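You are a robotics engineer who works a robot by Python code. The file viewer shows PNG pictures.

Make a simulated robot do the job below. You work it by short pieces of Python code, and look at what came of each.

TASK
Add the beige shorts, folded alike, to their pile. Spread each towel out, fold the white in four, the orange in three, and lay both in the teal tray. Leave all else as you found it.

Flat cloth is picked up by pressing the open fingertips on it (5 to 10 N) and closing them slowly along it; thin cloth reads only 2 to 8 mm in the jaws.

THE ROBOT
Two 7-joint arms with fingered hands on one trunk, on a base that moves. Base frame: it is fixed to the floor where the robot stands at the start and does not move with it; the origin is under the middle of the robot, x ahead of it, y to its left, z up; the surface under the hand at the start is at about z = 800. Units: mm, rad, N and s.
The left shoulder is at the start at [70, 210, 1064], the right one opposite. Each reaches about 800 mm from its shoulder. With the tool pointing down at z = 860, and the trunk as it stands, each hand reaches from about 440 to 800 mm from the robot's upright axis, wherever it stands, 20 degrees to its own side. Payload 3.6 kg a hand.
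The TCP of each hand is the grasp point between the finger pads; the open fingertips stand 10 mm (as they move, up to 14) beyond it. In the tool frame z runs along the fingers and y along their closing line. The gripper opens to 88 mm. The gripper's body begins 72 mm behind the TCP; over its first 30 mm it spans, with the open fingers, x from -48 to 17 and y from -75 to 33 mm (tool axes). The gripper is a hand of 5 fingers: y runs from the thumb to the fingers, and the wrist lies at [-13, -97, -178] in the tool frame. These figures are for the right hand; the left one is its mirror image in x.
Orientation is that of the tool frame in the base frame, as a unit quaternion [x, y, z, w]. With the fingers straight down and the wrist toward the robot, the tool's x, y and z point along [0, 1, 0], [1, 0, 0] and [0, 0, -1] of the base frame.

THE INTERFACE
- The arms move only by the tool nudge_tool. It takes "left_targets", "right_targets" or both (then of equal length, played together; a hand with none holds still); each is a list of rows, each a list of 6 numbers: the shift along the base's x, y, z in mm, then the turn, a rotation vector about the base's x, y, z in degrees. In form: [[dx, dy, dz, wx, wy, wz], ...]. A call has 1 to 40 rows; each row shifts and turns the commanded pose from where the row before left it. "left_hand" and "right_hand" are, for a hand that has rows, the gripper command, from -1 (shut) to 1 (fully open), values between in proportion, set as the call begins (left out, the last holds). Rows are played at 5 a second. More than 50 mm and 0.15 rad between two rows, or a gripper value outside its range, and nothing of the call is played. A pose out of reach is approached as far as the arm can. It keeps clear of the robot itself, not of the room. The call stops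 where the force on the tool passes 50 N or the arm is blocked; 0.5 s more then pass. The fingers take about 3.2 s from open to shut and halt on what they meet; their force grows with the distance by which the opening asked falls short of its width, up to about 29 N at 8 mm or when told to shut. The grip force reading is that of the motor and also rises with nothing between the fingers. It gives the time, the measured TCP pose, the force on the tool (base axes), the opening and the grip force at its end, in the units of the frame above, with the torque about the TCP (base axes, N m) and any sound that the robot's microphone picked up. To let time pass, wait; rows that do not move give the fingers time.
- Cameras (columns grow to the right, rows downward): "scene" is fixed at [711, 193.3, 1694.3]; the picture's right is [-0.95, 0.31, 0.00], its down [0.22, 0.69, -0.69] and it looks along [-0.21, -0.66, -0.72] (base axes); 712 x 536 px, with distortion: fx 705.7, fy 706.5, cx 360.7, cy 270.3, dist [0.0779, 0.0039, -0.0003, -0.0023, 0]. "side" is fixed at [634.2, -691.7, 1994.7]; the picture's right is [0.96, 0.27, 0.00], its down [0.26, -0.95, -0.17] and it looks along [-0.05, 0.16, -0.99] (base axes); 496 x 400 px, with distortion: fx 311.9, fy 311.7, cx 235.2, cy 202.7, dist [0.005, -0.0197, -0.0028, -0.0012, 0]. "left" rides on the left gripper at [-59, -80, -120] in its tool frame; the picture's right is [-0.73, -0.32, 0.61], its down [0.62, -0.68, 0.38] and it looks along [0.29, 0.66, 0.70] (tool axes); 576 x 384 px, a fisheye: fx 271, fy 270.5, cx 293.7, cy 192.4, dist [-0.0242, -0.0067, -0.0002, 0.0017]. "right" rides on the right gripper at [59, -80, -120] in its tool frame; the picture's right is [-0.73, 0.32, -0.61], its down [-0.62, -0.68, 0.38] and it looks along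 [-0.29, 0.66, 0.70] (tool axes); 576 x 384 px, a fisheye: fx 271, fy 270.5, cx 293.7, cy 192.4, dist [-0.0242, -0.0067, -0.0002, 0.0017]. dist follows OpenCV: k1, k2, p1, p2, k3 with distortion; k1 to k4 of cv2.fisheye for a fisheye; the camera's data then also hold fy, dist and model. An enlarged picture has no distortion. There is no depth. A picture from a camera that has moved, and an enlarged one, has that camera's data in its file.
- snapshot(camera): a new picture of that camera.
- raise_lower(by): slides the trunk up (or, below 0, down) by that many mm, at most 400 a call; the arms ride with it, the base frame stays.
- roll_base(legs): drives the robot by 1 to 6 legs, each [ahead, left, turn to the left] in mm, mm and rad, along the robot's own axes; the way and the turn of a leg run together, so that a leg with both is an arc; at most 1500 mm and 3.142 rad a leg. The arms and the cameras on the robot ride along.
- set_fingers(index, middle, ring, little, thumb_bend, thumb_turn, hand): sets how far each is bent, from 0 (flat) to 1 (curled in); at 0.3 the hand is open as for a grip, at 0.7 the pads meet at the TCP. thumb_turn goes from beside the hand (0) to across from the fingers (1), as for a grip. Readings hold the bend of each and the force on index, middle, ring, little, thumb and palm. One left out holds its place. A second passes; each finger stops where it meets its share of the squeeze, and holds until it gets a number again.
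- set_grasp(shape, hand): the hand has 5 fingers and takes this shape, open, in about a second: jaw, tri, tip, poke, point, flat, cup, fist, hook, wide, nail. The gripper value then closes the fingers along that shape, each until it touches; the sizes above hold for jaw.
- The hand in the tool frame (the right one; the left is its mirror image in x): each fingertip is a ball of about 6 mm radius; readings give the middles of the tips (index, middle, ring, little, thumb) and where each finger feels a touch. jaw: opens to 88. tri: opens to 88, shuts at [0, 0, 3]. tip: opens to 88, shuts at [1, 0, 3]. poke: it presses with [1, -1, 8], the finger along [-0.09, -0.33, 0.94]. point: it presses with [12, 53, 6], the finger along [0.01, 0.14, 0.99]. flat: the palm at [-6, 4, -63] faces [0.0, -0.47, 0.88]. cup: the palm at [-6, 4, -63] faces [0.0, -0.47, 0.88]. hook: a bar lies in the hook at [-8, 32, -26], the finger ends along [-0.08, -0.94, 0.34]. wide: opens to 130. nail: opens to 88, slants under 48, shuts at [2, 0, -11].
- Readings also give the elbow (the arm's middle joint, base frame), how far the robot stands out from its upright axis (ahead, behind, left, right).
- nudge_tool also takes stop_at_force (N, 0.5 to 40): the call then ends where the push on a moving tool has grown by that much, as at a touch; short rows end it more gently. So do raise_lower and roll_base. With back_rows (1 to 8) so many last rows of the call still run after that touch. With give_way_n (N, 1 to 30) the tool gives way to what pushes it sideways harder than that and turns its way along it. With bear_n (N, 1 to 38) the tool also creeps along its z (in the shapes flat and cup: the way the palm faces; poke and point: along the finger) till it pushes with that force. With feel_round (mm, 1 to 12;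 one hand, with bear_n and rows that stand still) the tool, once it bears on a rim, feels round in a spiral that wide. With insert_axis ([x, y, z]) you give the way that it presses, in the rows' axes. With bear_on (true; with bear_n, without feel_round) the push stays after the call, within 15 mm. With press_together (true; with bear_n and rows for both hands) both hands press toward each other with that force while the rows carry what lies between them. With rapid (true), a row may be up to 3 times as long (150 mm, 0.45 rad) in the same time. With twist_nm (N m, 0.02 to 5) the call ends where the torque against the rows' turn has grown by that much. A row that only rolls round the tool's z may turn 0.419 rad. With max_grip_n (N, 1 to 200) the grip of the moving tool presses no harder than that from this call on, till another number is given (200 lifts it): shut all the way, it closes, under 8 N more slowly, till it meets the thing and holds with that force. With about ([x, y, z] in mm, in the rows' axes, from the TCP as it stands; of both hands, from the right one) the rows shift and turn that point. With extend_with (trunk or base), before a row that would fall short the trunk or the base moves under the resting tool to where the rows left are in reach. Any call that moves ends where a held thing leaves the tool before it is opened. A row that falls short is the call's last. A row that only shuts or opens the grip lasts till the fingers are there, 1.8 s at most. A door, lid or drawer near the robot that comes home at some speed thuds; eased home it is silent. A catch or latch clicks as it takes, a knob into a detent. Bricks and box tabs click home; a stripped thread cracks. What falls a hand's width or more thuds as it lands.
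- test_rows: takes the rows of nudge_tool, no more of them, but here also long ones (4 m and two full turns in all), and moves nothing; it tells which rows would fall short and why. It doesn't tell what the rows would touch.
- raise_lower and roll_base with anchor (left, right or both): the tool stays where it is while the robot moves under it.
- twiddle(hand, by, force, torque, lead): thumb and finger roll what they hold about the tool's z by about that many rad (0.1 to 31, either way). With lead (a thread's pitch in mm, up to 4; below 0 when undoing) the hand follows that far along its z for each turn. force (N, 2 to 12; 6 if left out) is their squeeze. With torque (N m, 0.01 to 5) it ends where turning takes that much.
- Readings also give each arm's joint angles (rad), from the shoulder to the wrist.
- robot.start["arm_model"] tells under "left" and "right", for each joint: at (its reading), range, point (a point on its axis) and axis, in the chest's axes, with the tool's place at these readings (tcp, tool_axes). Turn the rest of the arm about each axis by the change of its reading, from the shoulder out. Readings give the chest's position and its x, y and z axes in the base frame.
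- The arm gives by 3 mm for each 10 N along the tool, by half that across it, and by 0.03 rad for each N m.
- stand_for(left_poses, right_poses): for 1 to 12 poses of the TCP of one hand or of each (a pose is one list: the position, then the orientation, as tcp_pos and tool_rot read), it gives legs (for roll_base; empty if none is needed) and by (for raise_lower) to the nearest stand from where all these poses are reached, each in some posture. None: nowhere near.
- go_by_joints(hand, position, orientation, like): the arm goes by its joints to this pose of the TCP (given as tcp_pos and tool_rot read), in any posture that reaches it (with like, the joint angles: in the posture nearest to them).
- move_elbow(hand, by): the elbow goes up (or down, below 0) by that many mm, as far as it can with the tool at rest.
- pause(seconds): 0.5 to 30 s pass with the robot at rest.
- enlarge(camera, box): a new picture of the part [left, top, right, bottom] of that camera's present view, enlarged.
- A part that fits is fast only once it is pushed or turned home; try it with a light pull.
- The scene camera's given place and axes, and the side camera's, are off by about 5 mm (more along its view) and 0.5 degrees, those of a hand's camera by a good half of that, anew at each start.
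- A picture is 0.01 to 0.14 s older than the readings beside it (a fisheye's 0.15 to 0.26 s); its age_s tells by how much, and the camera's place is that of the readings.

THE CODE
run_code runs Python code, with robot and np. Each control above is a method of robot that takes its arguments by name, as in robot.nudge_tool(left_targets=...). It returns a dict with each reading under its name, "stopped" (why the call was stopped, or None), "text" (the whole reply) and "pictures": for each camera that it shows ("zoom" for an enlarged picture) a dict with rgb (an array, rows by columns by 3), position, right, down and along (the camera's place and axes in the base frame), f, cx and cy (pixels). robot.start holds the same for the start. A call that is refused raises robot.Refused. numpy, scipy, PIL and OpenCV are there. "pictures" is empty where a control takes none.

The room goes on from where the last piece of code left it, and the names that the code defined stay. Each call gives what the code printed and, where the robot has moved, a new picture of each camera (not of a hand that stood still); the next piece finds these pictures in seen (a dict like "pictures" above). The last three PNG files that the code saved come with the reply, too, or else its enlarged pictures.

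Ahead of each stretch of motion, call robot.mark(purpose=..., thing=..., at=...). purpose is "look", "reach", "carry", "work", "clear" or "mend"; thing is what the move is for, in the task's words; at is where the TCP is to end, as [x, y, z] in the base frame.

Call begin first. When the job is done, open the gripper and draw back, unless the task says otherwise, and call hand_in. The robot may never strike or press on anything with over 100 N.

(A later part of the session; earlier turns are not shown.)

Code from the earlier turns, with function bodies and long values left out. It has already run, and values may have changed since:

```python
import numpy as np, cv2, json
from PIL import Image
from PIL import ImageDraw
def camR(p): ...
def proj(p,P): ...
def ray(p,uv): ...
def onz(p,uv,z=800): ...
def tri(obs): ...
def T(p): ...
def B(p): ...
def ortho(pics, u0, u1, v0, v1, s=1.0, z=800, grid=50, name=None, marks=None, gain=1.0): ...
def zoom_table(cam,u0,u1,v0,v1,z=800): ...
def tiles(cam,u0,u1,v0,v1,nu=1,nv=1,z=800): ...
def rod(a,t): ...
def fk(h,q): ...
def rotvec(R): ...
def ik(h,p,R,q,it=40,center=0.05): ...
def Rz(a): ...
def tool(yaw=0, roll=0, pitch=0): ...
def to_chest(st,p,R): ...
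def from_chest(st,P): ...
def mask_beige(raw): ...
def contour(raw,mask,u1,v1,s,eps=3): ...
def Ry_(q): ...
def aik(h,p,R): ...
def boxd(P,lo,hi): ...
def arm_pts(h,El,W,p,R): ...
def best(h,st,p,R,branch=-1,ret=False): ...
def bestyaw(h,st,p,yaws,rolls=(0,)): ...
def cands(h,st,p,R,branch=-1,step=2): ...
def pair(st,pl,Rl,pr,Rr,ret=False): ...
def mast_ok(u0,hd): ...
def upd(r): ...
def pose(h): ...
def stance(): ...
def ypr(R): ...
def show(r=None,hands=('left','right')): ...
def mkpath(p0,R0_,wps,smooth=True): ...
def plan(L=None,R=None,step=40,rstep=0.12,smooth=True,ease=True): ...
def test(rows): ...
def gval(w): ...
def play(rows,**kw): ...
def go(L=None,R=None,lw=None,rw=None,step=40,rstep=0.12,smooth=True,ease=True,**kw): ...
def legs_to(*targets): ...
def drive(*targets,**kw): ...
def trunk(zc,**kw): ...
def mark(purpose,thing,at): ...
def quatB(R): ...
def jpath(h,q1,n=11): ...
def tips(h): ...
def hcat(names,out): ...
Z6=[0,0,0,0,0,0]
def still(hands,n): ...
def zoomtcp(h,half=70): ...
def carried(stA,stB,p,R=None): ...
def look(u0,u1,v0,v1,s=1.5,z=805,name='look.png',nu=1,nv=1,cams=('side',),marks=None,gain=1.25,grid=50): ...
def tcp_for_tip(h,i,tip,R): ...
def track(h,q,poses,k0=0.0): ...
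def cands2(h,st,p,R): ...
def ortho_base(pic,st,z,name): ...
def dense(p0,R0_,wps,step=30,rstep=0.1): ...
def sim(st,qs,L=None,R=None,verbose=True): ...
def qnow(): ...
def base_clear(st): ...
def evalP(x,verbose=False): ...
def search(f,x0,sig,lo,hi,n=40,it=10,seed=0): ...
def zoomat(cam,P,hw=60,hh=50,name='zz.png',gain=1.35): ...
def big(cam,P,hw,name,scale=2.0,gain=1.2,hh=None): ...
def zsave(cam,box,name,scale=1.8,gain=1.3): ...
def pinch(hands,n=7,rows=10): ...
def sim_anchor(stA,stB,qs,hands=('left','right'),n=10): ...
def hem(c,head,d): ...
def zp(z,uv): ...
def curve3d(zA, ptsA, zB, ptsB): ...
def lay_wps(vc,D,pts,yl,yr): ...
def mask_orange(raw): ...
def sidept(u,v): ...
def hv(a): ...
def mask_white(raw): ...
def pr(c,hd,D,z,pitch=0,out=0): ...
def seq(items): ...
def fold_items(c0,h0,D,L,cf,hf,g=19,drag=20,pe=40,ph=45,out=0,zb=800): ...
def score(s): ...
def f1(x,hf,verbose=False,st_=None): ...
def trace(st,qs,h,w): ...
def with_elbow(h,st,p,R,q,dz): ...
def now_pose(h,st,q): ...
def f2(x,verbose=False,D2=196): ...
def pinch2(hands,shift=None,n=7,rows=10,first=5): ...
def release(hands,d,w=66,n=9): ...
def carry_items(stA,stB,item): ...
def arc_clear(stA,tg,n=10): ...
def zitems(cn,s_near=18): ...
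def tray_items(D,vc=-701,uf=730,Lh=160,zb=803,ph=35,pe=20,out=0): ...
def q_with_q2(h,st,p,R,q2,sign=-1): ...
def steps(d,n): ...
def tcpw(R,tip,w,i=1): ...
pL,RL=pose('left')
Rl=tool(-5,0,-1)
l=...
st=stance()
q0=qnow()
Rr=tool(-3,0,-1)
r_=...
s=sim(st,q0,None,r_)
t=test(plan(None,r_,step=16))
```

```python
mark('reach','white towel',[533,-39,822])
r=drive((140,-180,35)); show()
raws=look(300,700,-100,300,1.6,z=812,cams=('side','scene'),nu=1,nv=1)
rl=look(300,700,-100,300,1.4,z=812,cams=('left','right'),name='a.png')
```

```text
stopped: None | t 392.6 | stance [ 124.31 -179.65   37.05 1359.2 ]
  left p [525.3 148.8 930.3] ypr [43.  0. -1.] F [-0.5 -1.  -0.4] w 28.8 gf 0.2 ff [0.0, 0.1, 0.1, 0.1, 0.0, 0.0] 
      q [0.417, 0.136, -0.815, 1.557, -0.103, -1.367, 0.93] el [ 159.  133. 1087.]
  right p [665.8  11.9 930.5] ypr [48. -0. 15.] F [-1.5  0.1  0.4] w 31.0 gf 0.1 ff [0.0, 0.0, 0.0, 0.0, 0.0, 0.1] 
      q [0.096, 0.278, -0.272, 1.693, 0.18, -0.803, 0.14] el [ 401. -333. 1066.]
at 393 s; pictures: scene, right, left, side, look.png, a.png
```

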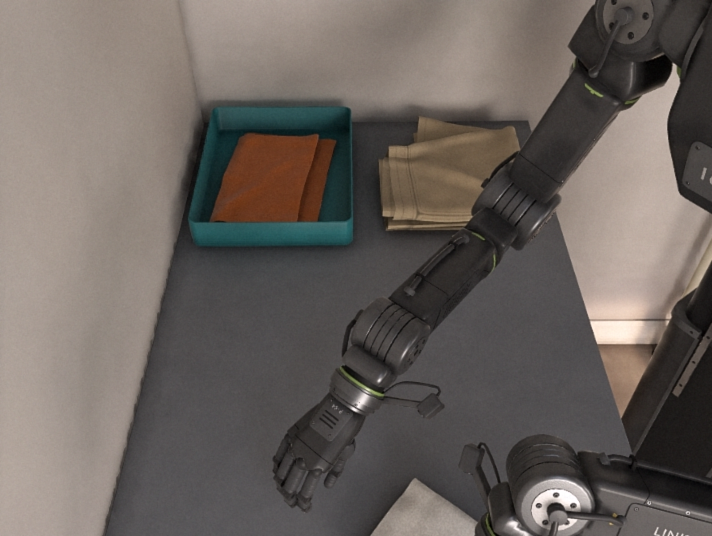

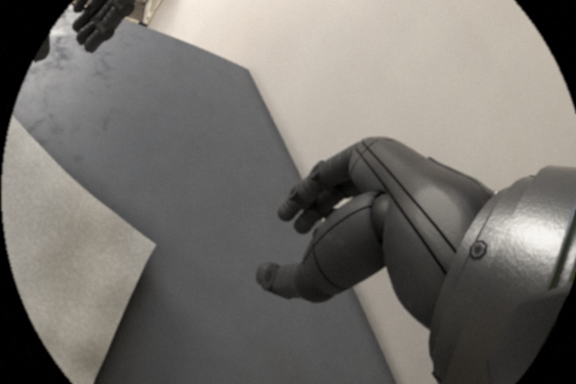

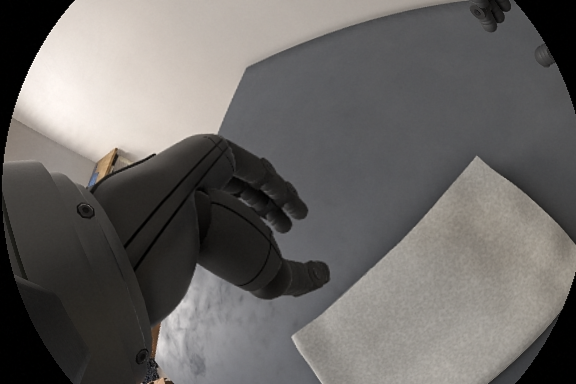

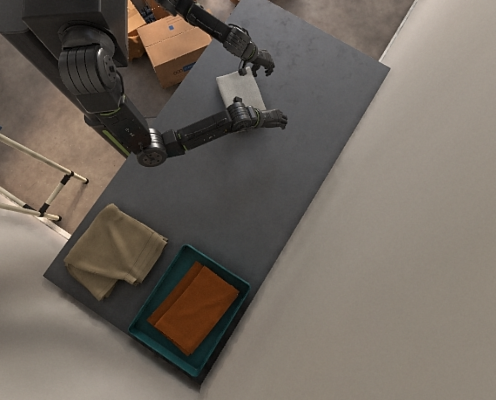

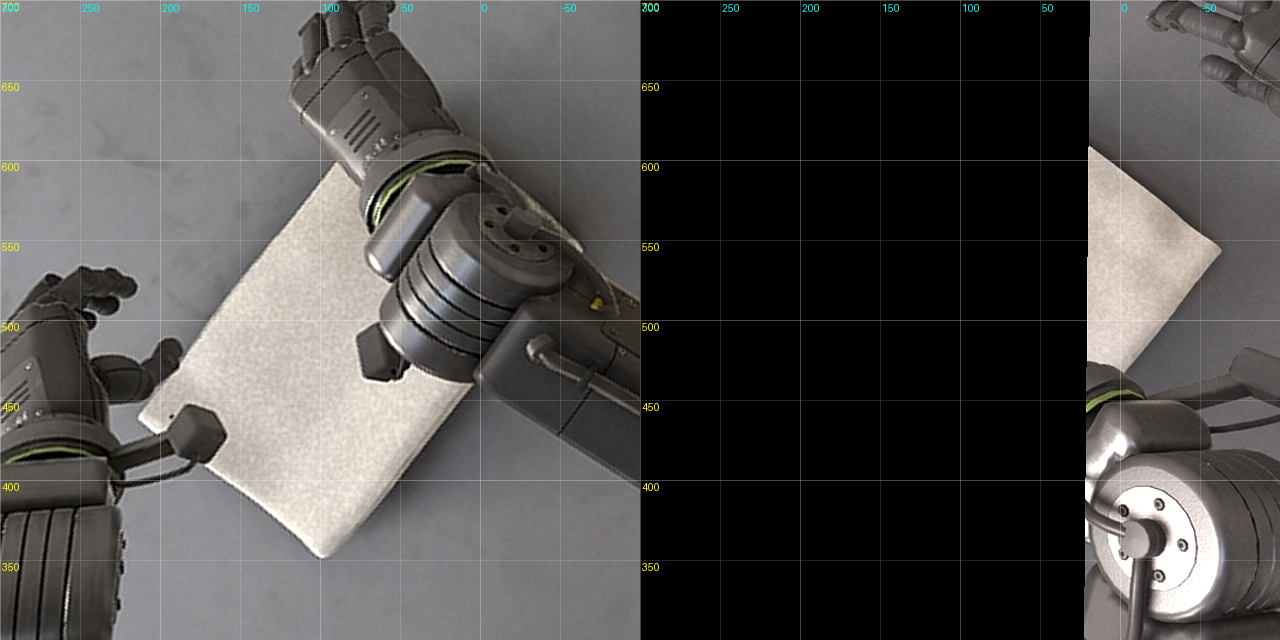

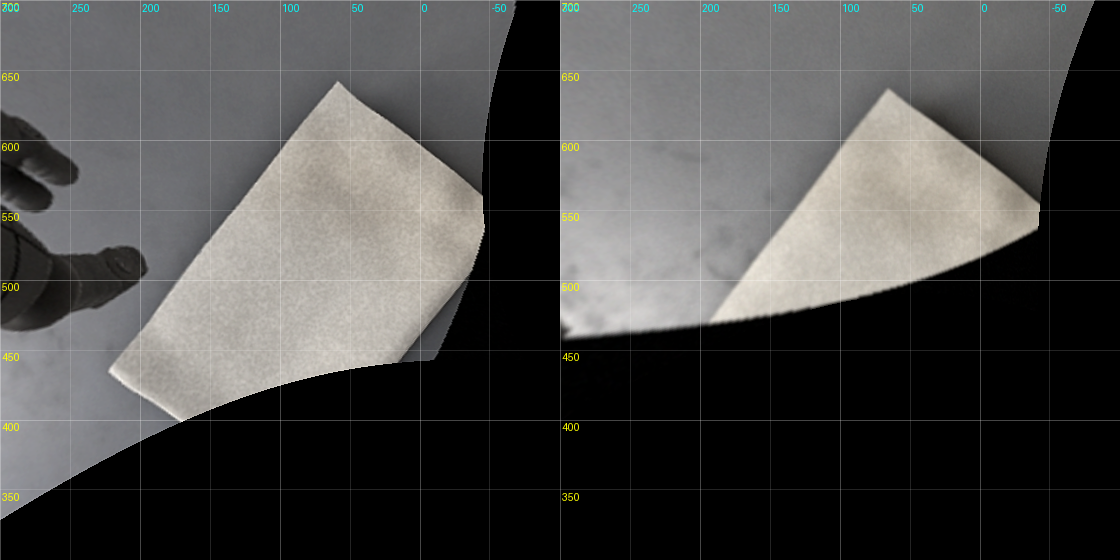

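```python
cw=np.array([454.7,23.2]); hw_=50; Dw=193; dw=hv(hw_)[:2]
l,r_=seq([(cw+dw*8,hw_,Dw,875,12,3),(cw,hw_,Dw,836,12,3)])
s=sim(stance(),qnow(),l,r_); t=test(plan(l,r_,step=35))
if 'every row' in t:
    mark('reach','white towel',r_[-1][0])
    r=go(l,r_,lw=38,rw=38,step=35); show(); print(np.round(tips('left')),np.round(tips('right')))
    zoomtcp('left',130); zoomtcp('right',130); hcat(['left_z.png','right_z.png'],'zz.png')
    rl=look(320,600,-100,160,2,z=808,cams=('left','right'),name='a.png',marks=tips('left')+tips('right'))
```

```text
left {'err': 0.0, 'mg': 0.05, 'j': 6, 'q2min': 0.17, 'q4min': 1.62, 'q6': 1.36, 'dq': 0.08, 'chest': 123, 'vmin': -2, 'vmax': 130, 'zmin': 990, 'el': [13.0, 91.0, 1059.0], 'q': [-0.03, 0.31, -0.99, 1.71, -0.71, -1.18, 1.41]}
   right {'err': 0.0, 'mg': 0.62, 'j': 6, 'q2min': 0.26, 'q4min': 1.73, 'q6': 0.8, 'dq': 0.04, 'chest': 155, 'vmin': -392, 'vmax': -106, 'zmin': 990, 'el': [307.0, -390.0, 1064.0], 'q': [-0.26, 0.26, -0.34, 1.74, 0.02, -0.57, 0.17]}
   gap 36
7 rows: every row is in reach
stopped: None | t 395.5 | stance [ 124.31 -179.65   37.05 1359.5 ]
  left p [381.7  84.9 835.9] ypr [47.  0. 12.] F [-0.4 -0.5 -0.5] w 35.8 gf 0.1 ff [0.0, 0.0, 0.0, 0.0, 0.0, 0.1] 
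      q [-0.175, 0.223, -0.808, 1.723, -0.789, -1.066, 1.279] el [   2.   48. 1057.]
  right p [529.9 -38.9 835.7] ypr [53.  0. 12.] F [-1.1 -0.1  0.8] w 37.2 gf 0.1 ff [0.0, 0.0, 0.0, 0.1, 0.1, 0.1] 
      q [-0.271, 0.244, -0.332, 1.752, 0.007, -0.564, 0.169] el [ 306. -390. 1063.]
[[402. 100. 838.]
 [393. 110. 837.]
 [383. 119. 841.]
 [372. 128. 851.]
 [366.  67. 828.]] [[541. -17. 837.]
 [552. -24. 838.]
 [562. -33. 841.]
 [573. -41. 851.]
 [515. -59. 828.]]
at 396 s; pictures: scene, right, left, side, zz.png, a.png
```

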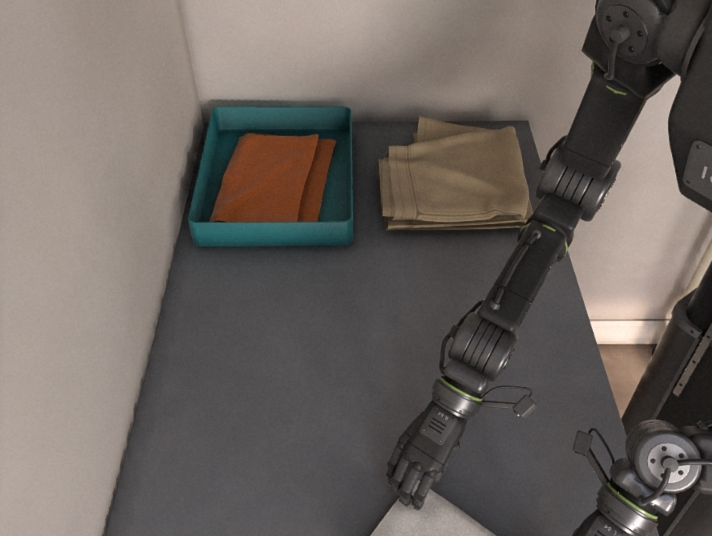

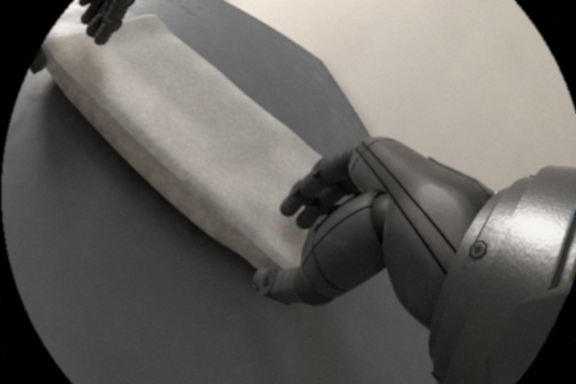

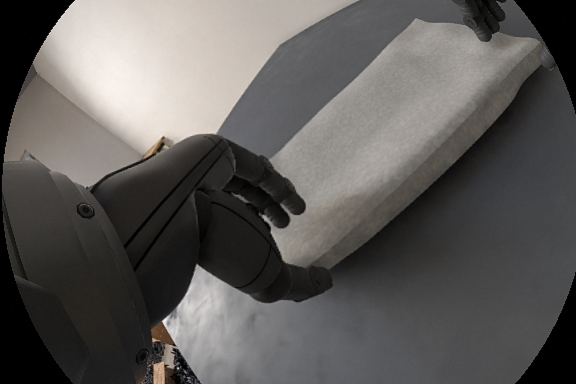

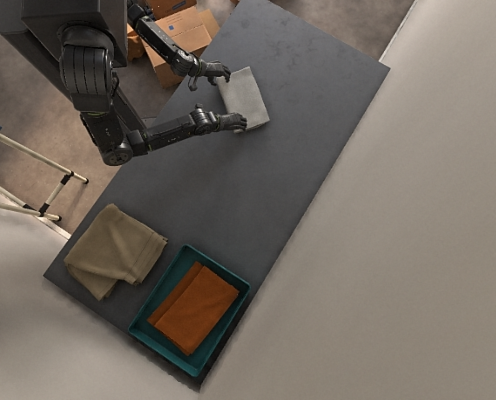

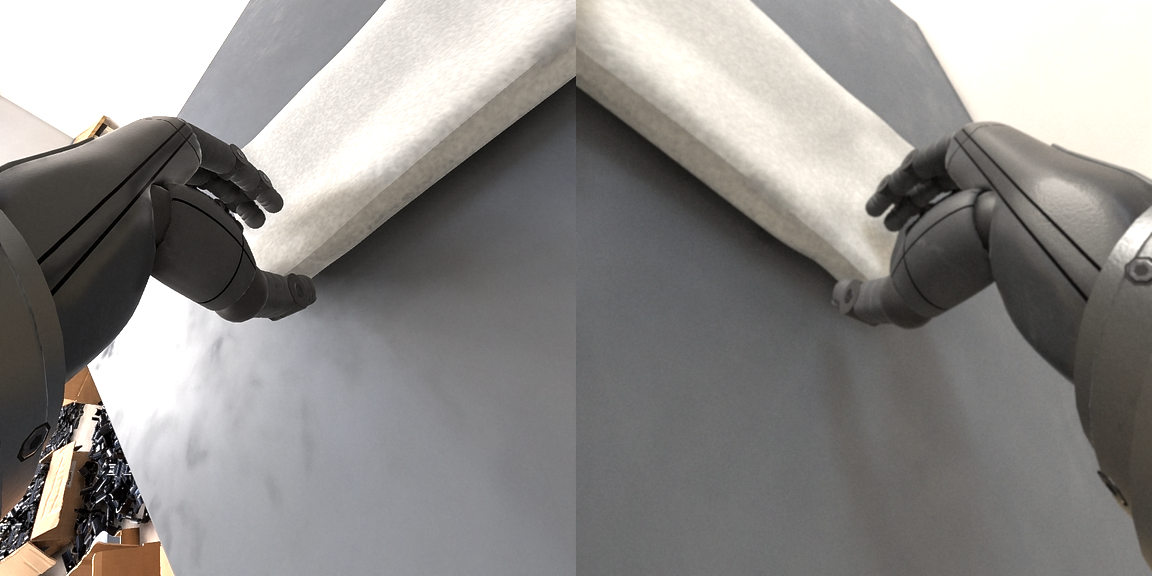

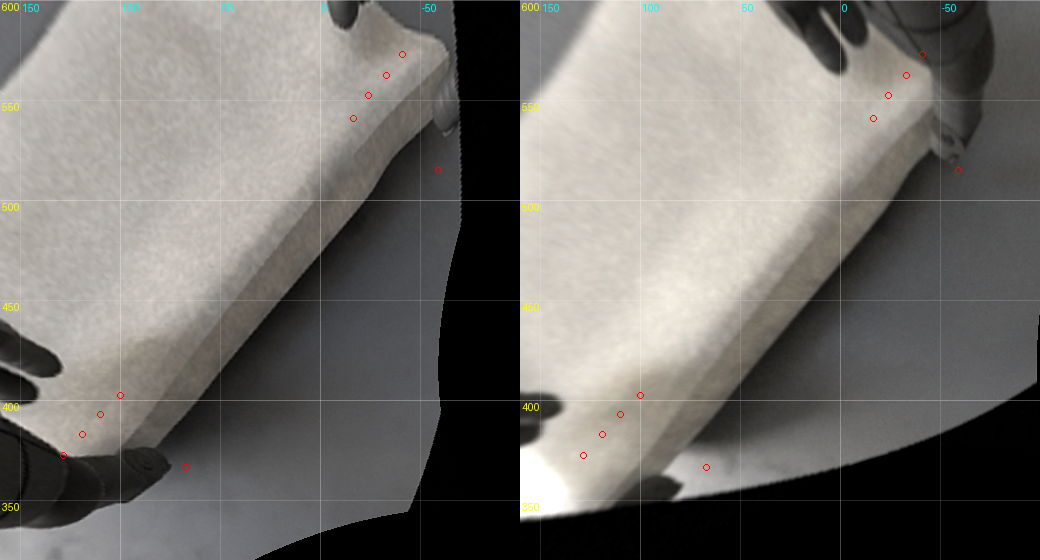

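```python
pL,RL=pose('left'); pR,RR=pose('right'); dn3=np.r_[-1.5*dw,-13]
r=go([(pL+dn3,RL)],[(pR+dn3,RR)],step=7)
r=pinch2(('left','right'),None,n=7,first=4,rows=9)
raws=look(300,700,-100,300,1.6,z=812,cams=('side',),nu=1,nv=1)
zoomtcp('left',120); zoomtcp('right',120); hcat(['left_z.png','right_z.png'],'zz.png')
```

```text
stopped: None | t 397.8 | stance [ 124.31 -179.65   37.05 1359.6 ]
  left p [381.7  84.1 817.5] ypr [47.  0. 12.] F [-1.6 -1.9  3.2] w 37.2 gf 0.1 ff [0.1, 0.1, 0.0, 0.0, 0.0, 0.0] 
      q [-0.168, 0.208, -0.808, 1.642, -0.822, -1.019, 1.332] el [   7.   45. 1056.]
  right p [529.1 -40.4 820.2] ypr [53.  0. 12.] F [-0.5  0.   2.2] w 37.5 gf 0.0 ff [0.1, 0.1, 0.2, 0.1, 0.0, 0.0] 
      q [-0.264, 0.236, -0.333, 1.688, 0.002, -0.51, 0.168] el [ 306. -386. 1062.]
stopped: None | t 402.0 | stance [ 124.31 -179.65   37.05 1359.6 ]
  left p [382.9  84.1 821. ] ypr [47. -0. 12.] F [0.9 0.4 7.3] w 10.8 gf 29.0 ff [0.1, 0.0, 0.0, 0.0, 0.1, 0.0] 
      q [-0.168, 0.208, -0.806, 1.651, -0.824, -1.021, 1.326] el [   7.   45. 1056.]
  right p [529.4 -39.7 818.4] ypr [53.  0. 12.] F [-1.5 -0.3  6.2] w 0.0 gf 29.0 ff [0.1, 0.0, 0.0, 0.0, 0.0, 0.0] 
      q [-0.258, 0.232, -0.335, 1.677, 0.002, -0.501, 0.168] el [ 307. -385. 1062.]
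    left [[-6.0, 14.5, 4.3], [8.7, 15.1, 3.8], [22.0, 7.9, -0.3], [35.8, 9.8, -10.0], [-2.1, -4.8, 0.2]]
    right [[5.3, 6.7, 3.0], [-8.7, 2.8, 3.5], [-22.6, -1.2, 0.3], [-36.5, 1.0, -9.7], [2.1, -6.3, 0.5]]
at 402 s; pictures: scene, right, left, side, look.png, zz.png
```

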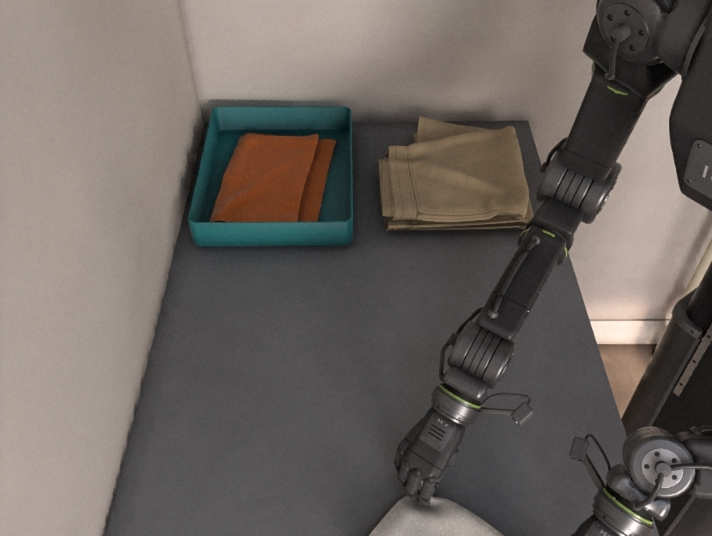

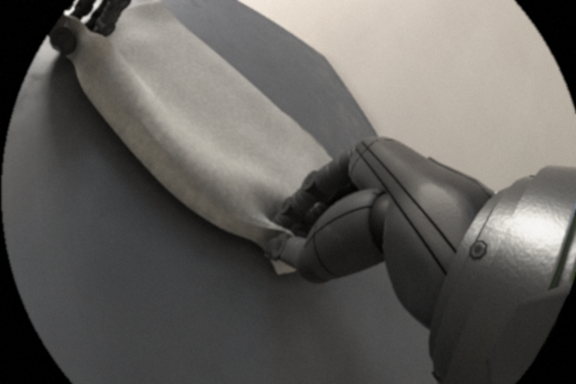

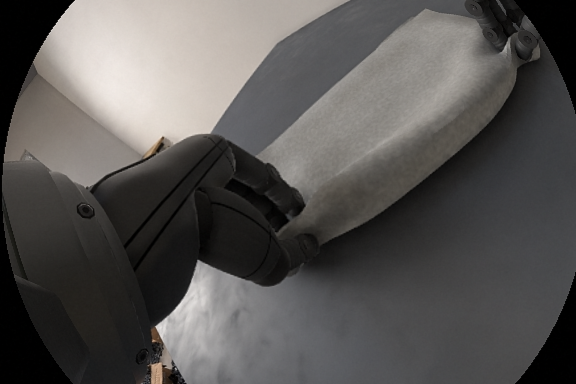

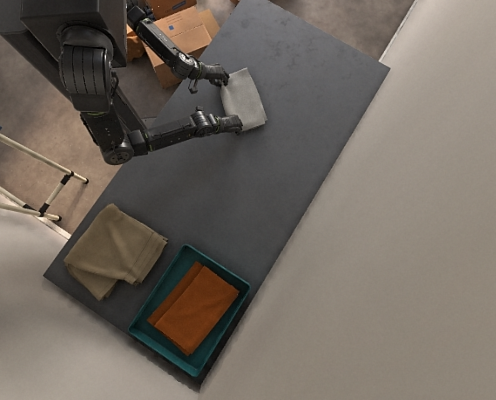

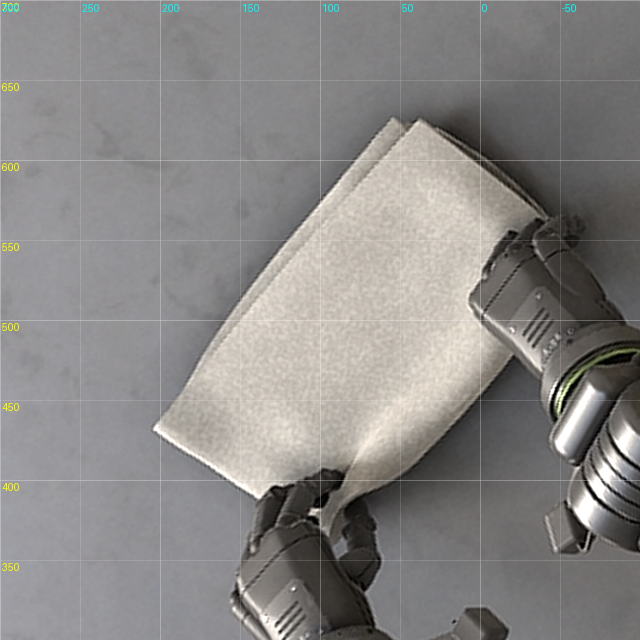

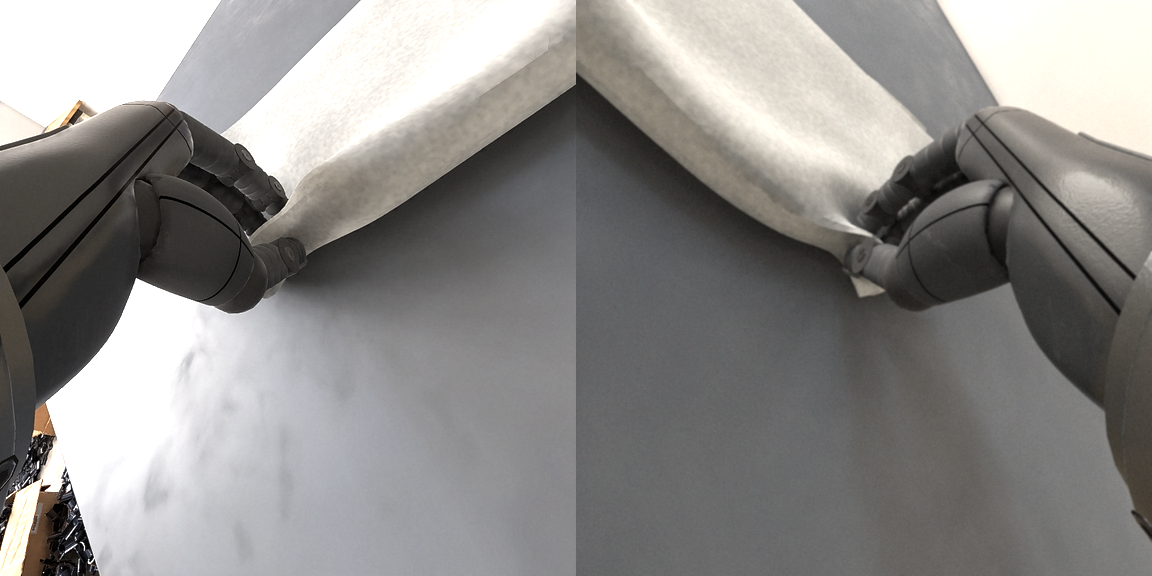

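```python
big('side',[560,-30,815],16,'a.png',scale=1.5,gain=1.4)
big('scene',[540,-40,818],28,'b.png',scale=1.0,gain=1.3); hcat(['a.png','b.png'],'ab.png')
zsave('right',[245,195,335,285],'c.png',1.1,1.6); zsave('left',[480,0,560,80],'d.png',1.1,1.6); hcat(['c.png','d.png'],'cd.png')
```

```text
at 402 s; pictures: ab.png, cd.png
```

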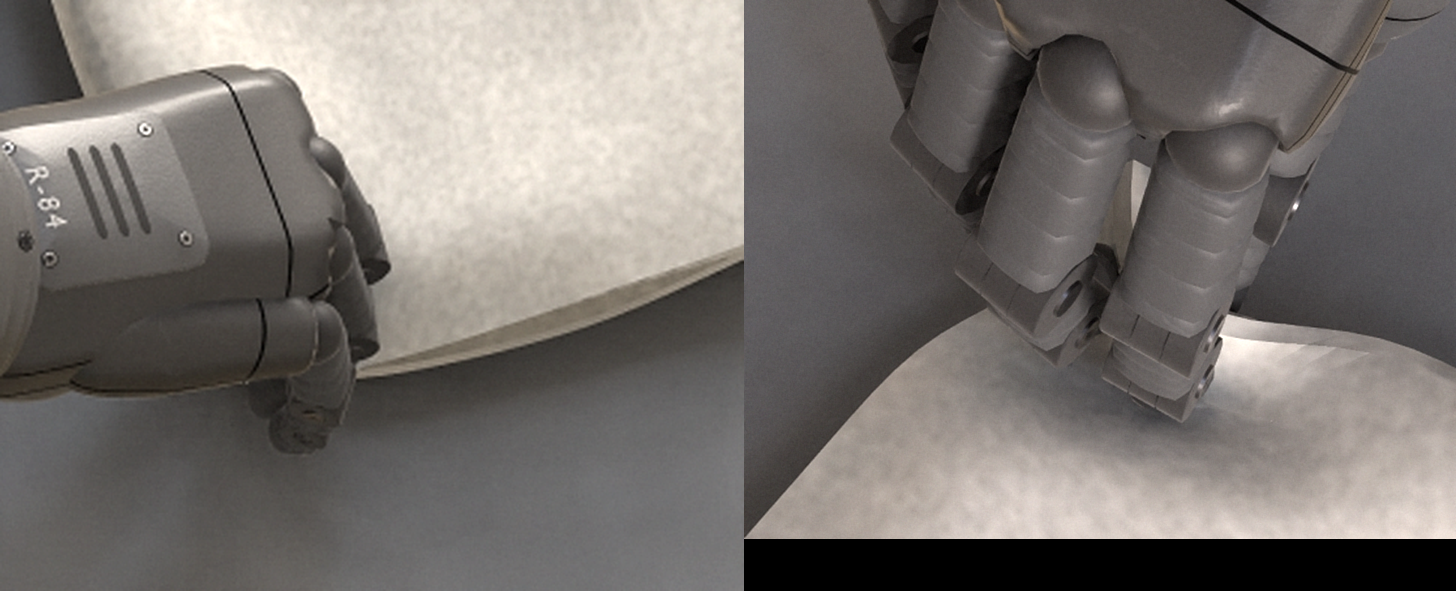

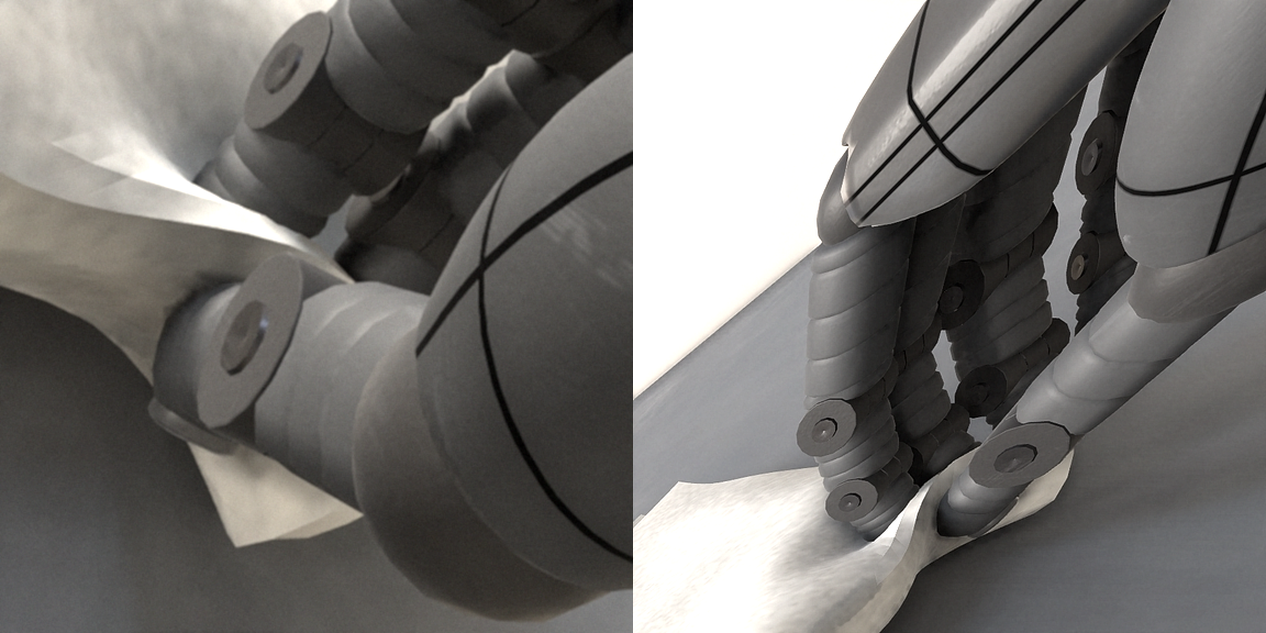

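```python
pR,RR=pose('right'); Rr=tool(53,0,19)
mark('mend','white towel',pR+[0,0,14])
r=play({'right_targets':steps([0,0,3],3)+[Z6]*3},right_hand=gval(50))
r=go(R=[(pR+np.r_[0*dw,16],Rr)],step=6); show(hands=('right',)); print(np.round(tips('right')))
zsave('right',[190,150,360,330],'c.png',1.1,1.6); zsave('left',[440,0,576,130],'d.png',1.1,1.6); hcat(['c.png','d.png'],'cd.png')
rl=look(460,620,-100,40,3,z=808,cams=('left','right'),name='a.png',marks=tips('right'))
```

```text
stopped: None | t 405.0 | stance [ 124.31 -179.65   37.05 1359.5 ]
  right p [528.9 -40.1 834.4] ypr [53.  0. 19.] F [-1.7  0.6  0. ] w 49.8 gf 0.1 ff [0.0, 0.0, 0.0, 0.1, 0.0, 0.1] 
      q [-0.316, 0.239, -0.314, 1.717, -0.021, -0.375, 0.169] el [ 295. -397. 1066.]
[[542. -13. 841.]
 [554. -22. 842.]
 [565. -31. 844.]
 [574. -39. 855.]
 [511. -63. 820.]]
at 405 s; pictures: scene, right, side, cd.png, a.png
```

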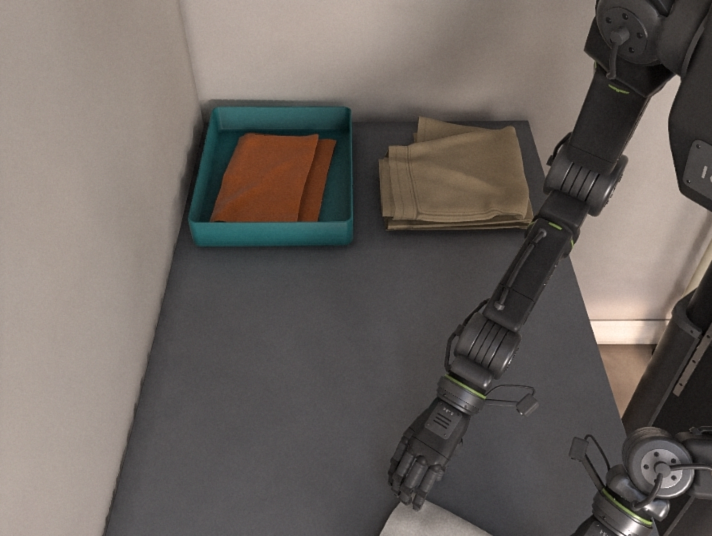

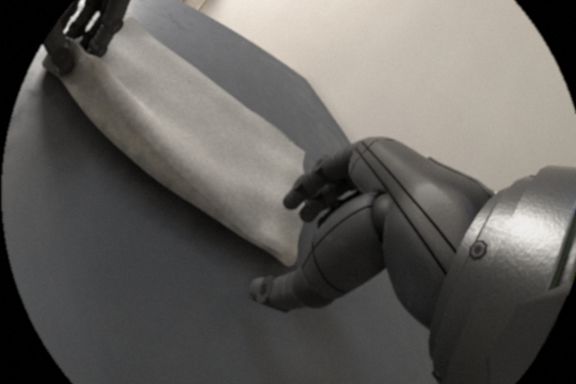

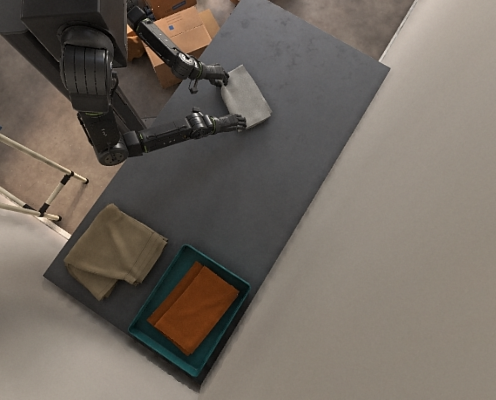

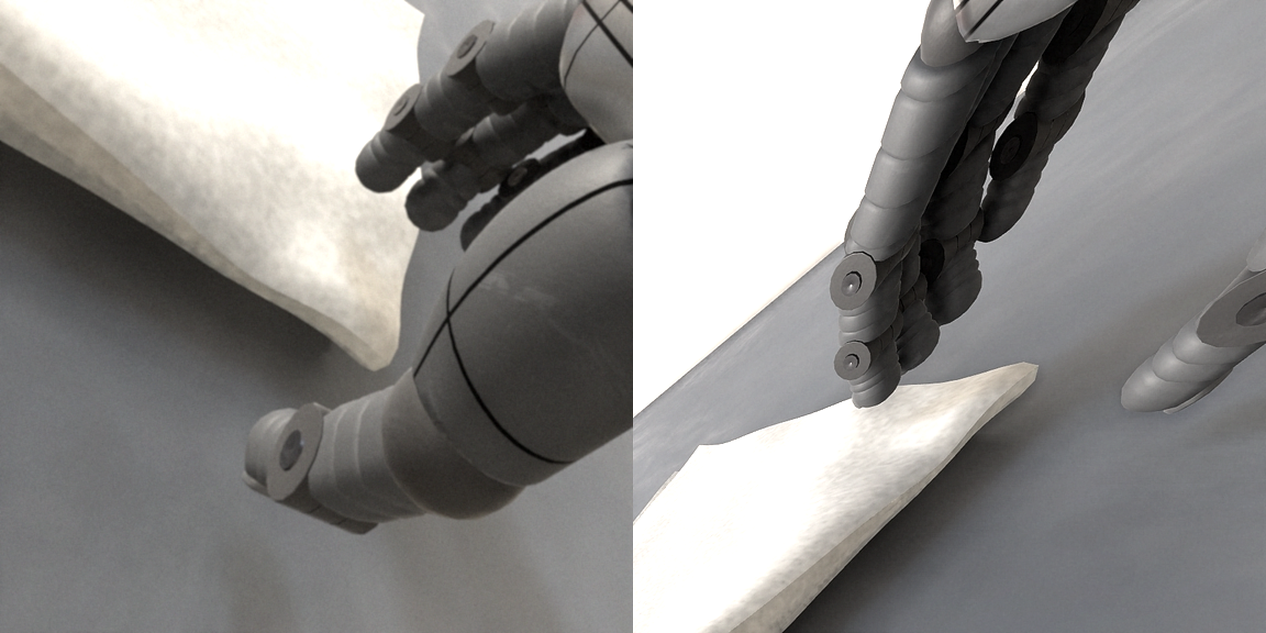

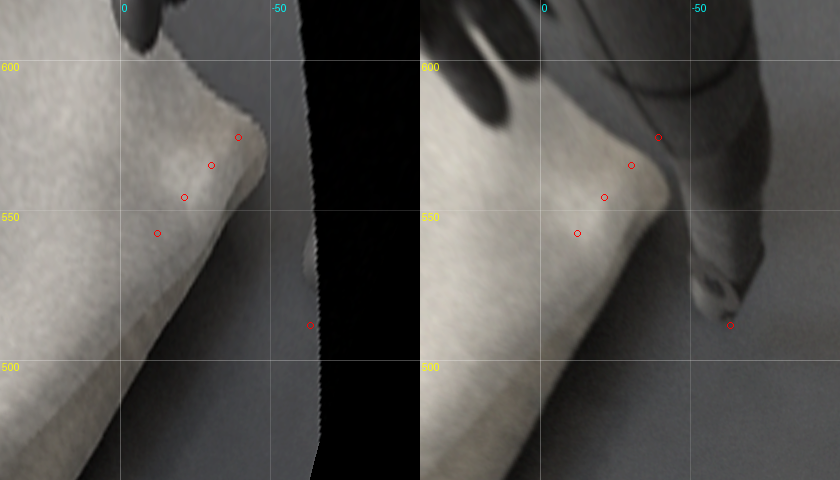

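```python
raws=look(330,690,-100,260,2,z=815,cams=('side','scene'),nu=1,nv=1)
pl=robot.snapshot(camera='left')['pictures']['left']; pq=robot.snapshot(camera='right')['pictures']['right']
A=proj(pl,B([570,-49,808])); Bq=proj(pq,B([556,-43,808]))
X,e=tri([(pl,A),(pq,Bq)]); print(T(X),e)
```

```text
[542.14 -47.64 821.03] [1.762274848967387, 1.7622748489673405]
at 405 s; pictures: look.png
```

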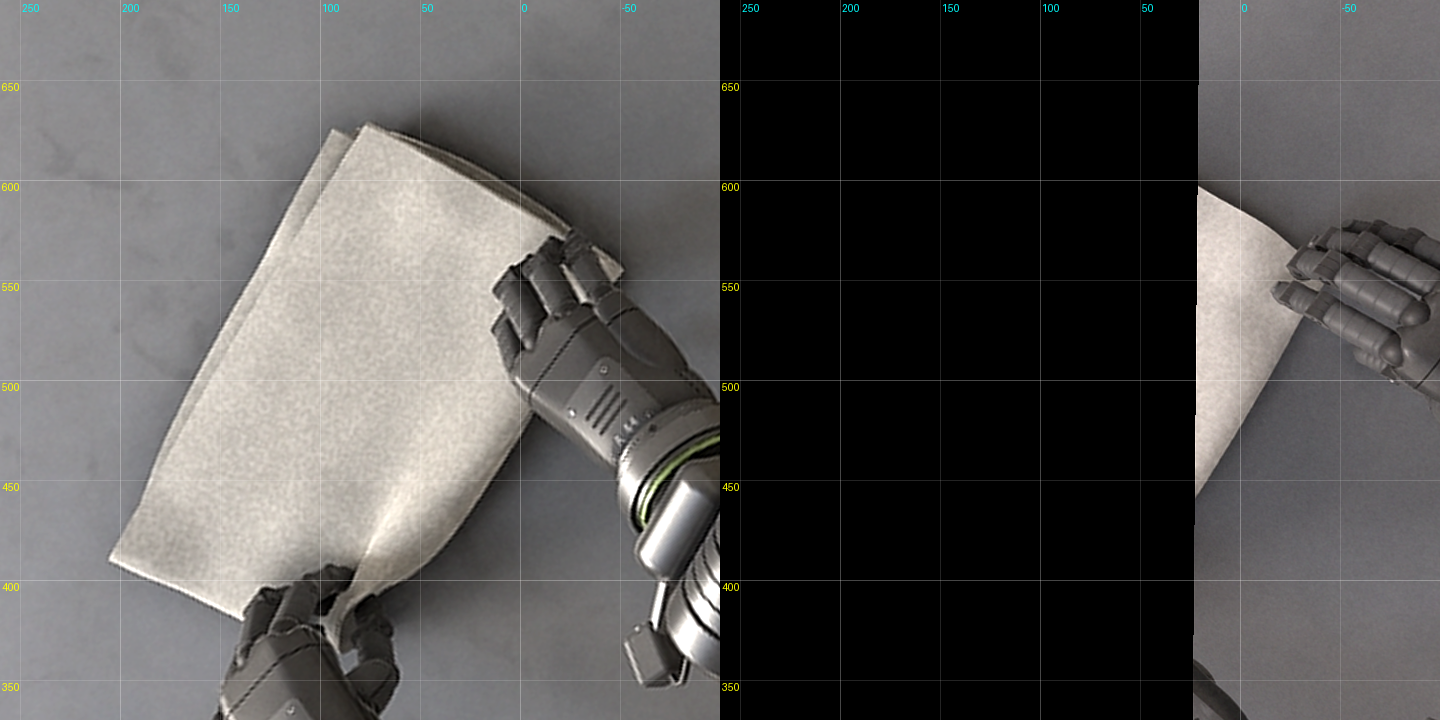

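```python
Rr=tool(58,0,23); ap=np.array([529,-33.5,0]); th=ap-9*hv(59)+[0,0,809.5]
pg=tcp_for_tip('right',4,th,Rr); print(pg,np.linalg.norm(pg-pose('left')[0]))
r_=[(pg+np.r_[-2*hv(59)[:2],8],Rr),(pg,Rr)]
t=test(plan(None,r_,step=7))
if 'every row' in t:
    mark('reach','white towel',pg)
    r=go(R=r_,step=7)
    r=pinch2(('right',),None,n=6,first=3,rows=10)
    zsave('right',[210,165,350,305],'c.png',1.1,1.6); zsave('left',[440,0,576,130],'d.png',1.1,1.6); hcat(['c.png','d.png'],'cd.png')
    raws=look(330,690,-100,260,1.8,z=815,cams=('side',),nu=1,nv=1)
```

```text
[539.22 -17.45 825.63] 186.14250585640508
5 rows: every row is in reach
stopped: None | t 407.4 | stance [ 124.31 -179.65   37.05 1359.5 ]
  right p [540.  -16.7 824. ] ypr [58. -0. 23.] F [-1.2  0.6  1.4] w 49.8 gf 0.1 ff [0.0, 0.0, 0.0, 0.0, 0.0, 0.0] 
      q [-0.216, 0.281, -0.394, 1.581, 0.03, -0.229, 0.154] el [ 325. -388. 1063.]
stopped: None | t 412.0 | stance [ 124.31 -179.65   37.05 1359.6 ]
  right p [541.  -14.7 821.4] ypr [58. -0. 23.] F [-0.6  0.9  6.4] w 0.0 gf 29.1 ff [0.0, 0.0, 0.0, 0.0, 0.0, 0.0] 
      q [-0.208, 0.276, -0.394, 1.56, 0.03, -0.213, 0.152] el [ 325. -385. 1062.]
    right [[4.3, 2.8, 4.2], [-9.5, 4.5, 4.6], [-24.6, -1.7, 0.5], [-35.5, -0.1, -9.1], [1.5, -11.7, 3.4]]
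at 412 s; pictures: scene, right, side, cd.png, look.png
```

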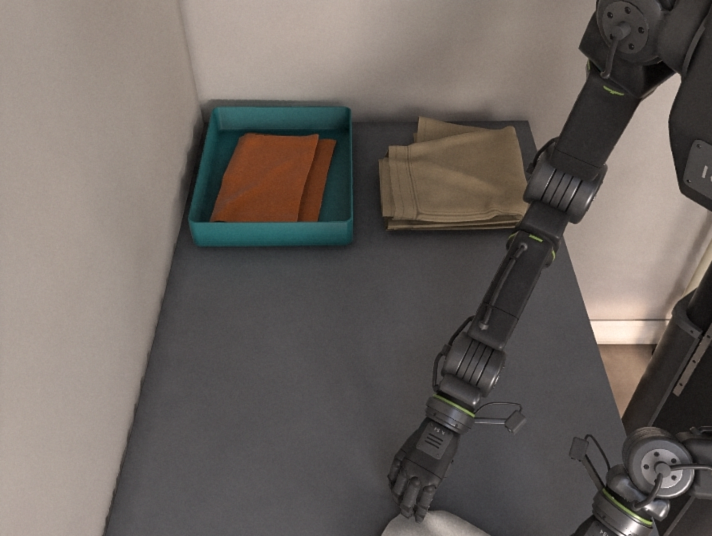

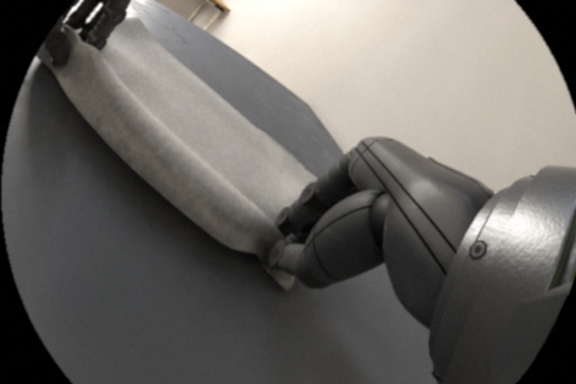

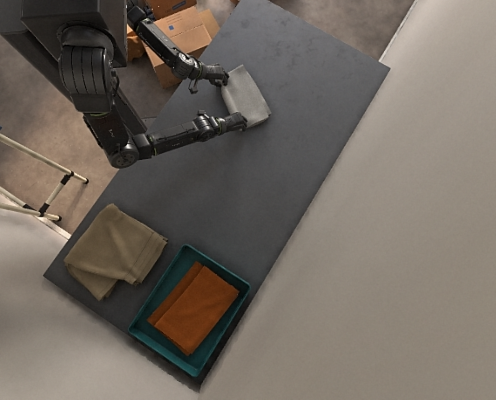

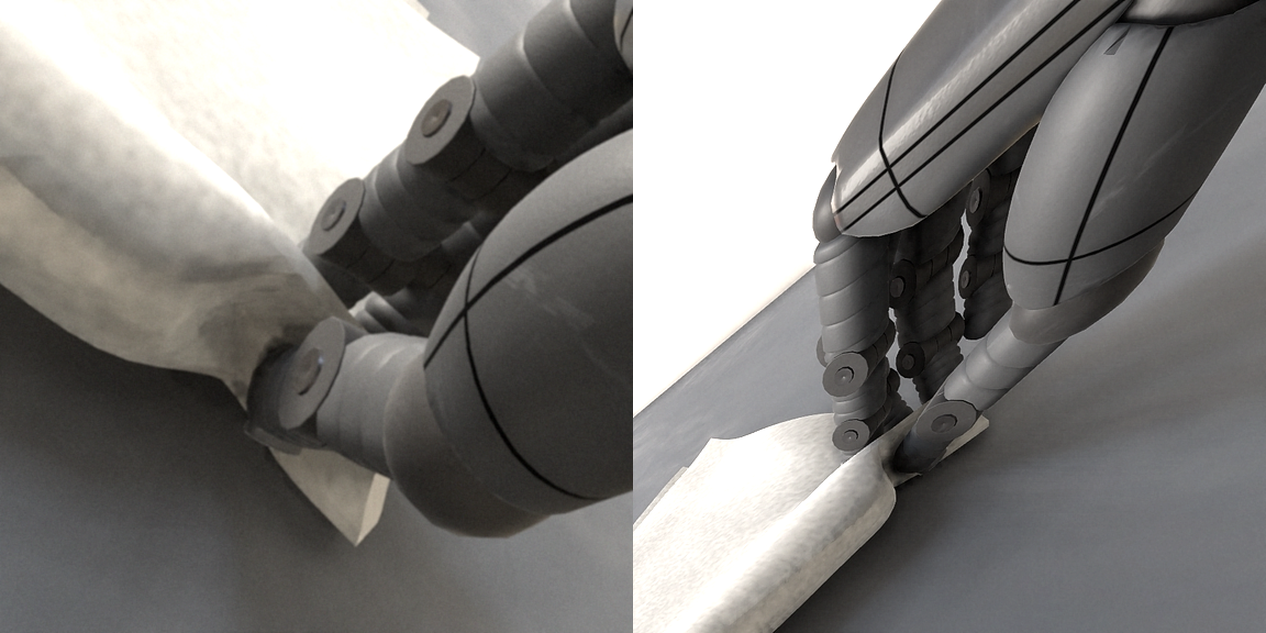

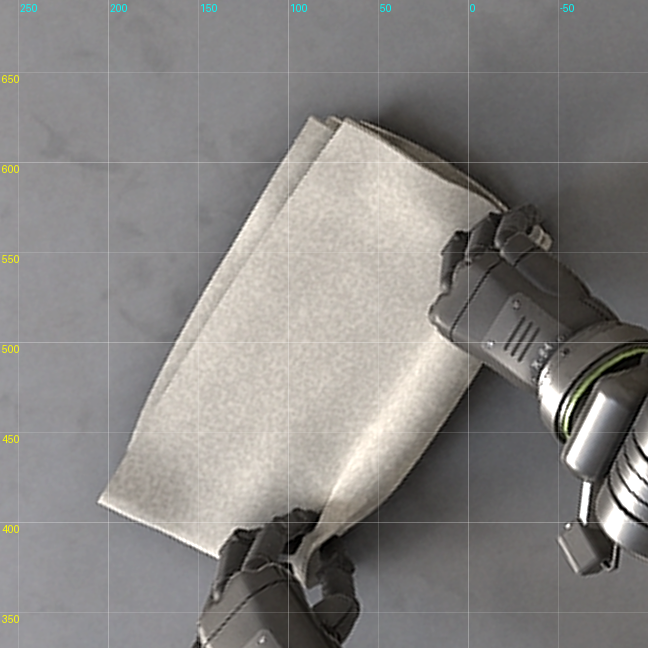

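```python
st=stance(); pL,RL=pose('left'); pR,RR=pose('right'); cg=((pL+pR)/2)[:2]; Dw=np.linalg.norm(pL-pR); print(cg,Dw)
dw=hv(58)[:2]
items=[(cg+dw*8,57.5,Dw+1,850,21,5),(cg+dw*55,57,Dw+3,905,27,4),(cg+dw*115,55,Dw+4,970,33,4)]
l,r_=seq(items); t=test(plan(l,r_,step=20))
if 'every row' in t:
    mark('carry','white towel',[730,-793,845])
    r=go(l,r_,step=20); show()
    big('side',[560,110,900],45,'a.png',scale=1.6)
```

```text
[462.08  34.67] 186.10795254367827
11 rows: every row is in reach
stopped: None | t 414.8 | stance [ 124.31 -179.65   37.05 1359.  ]
  left p [444.1 186.7 966.5] ypr [51.  0. 33.] F [-0.1 -1.8 -2.7] w 7.0 gf 28.8 ff [0.0, 0.1, 0.0, 0.0, 0.1, 0.1] 
      q [-0.04, 0.255, -0.712, 1.895, -0.927, -1.091, 1.218] el [  30.   83. 1057.]
  right p [600.7  78.1 967.5] ypr [59. -0. 32.] F [-3.5  1.3 -0.4] w 0.0 gf 28.9 ff [0.1, 0.1, 0.0, 0.1, 0.1, 0.0] 
      q [0.04, 0.279, -0.436, 1.768, 0.098, -0.473, 0.183] el [ 384. -341. 1062.]
at 415 s; pictures: scene, right, left, side, a.png
```

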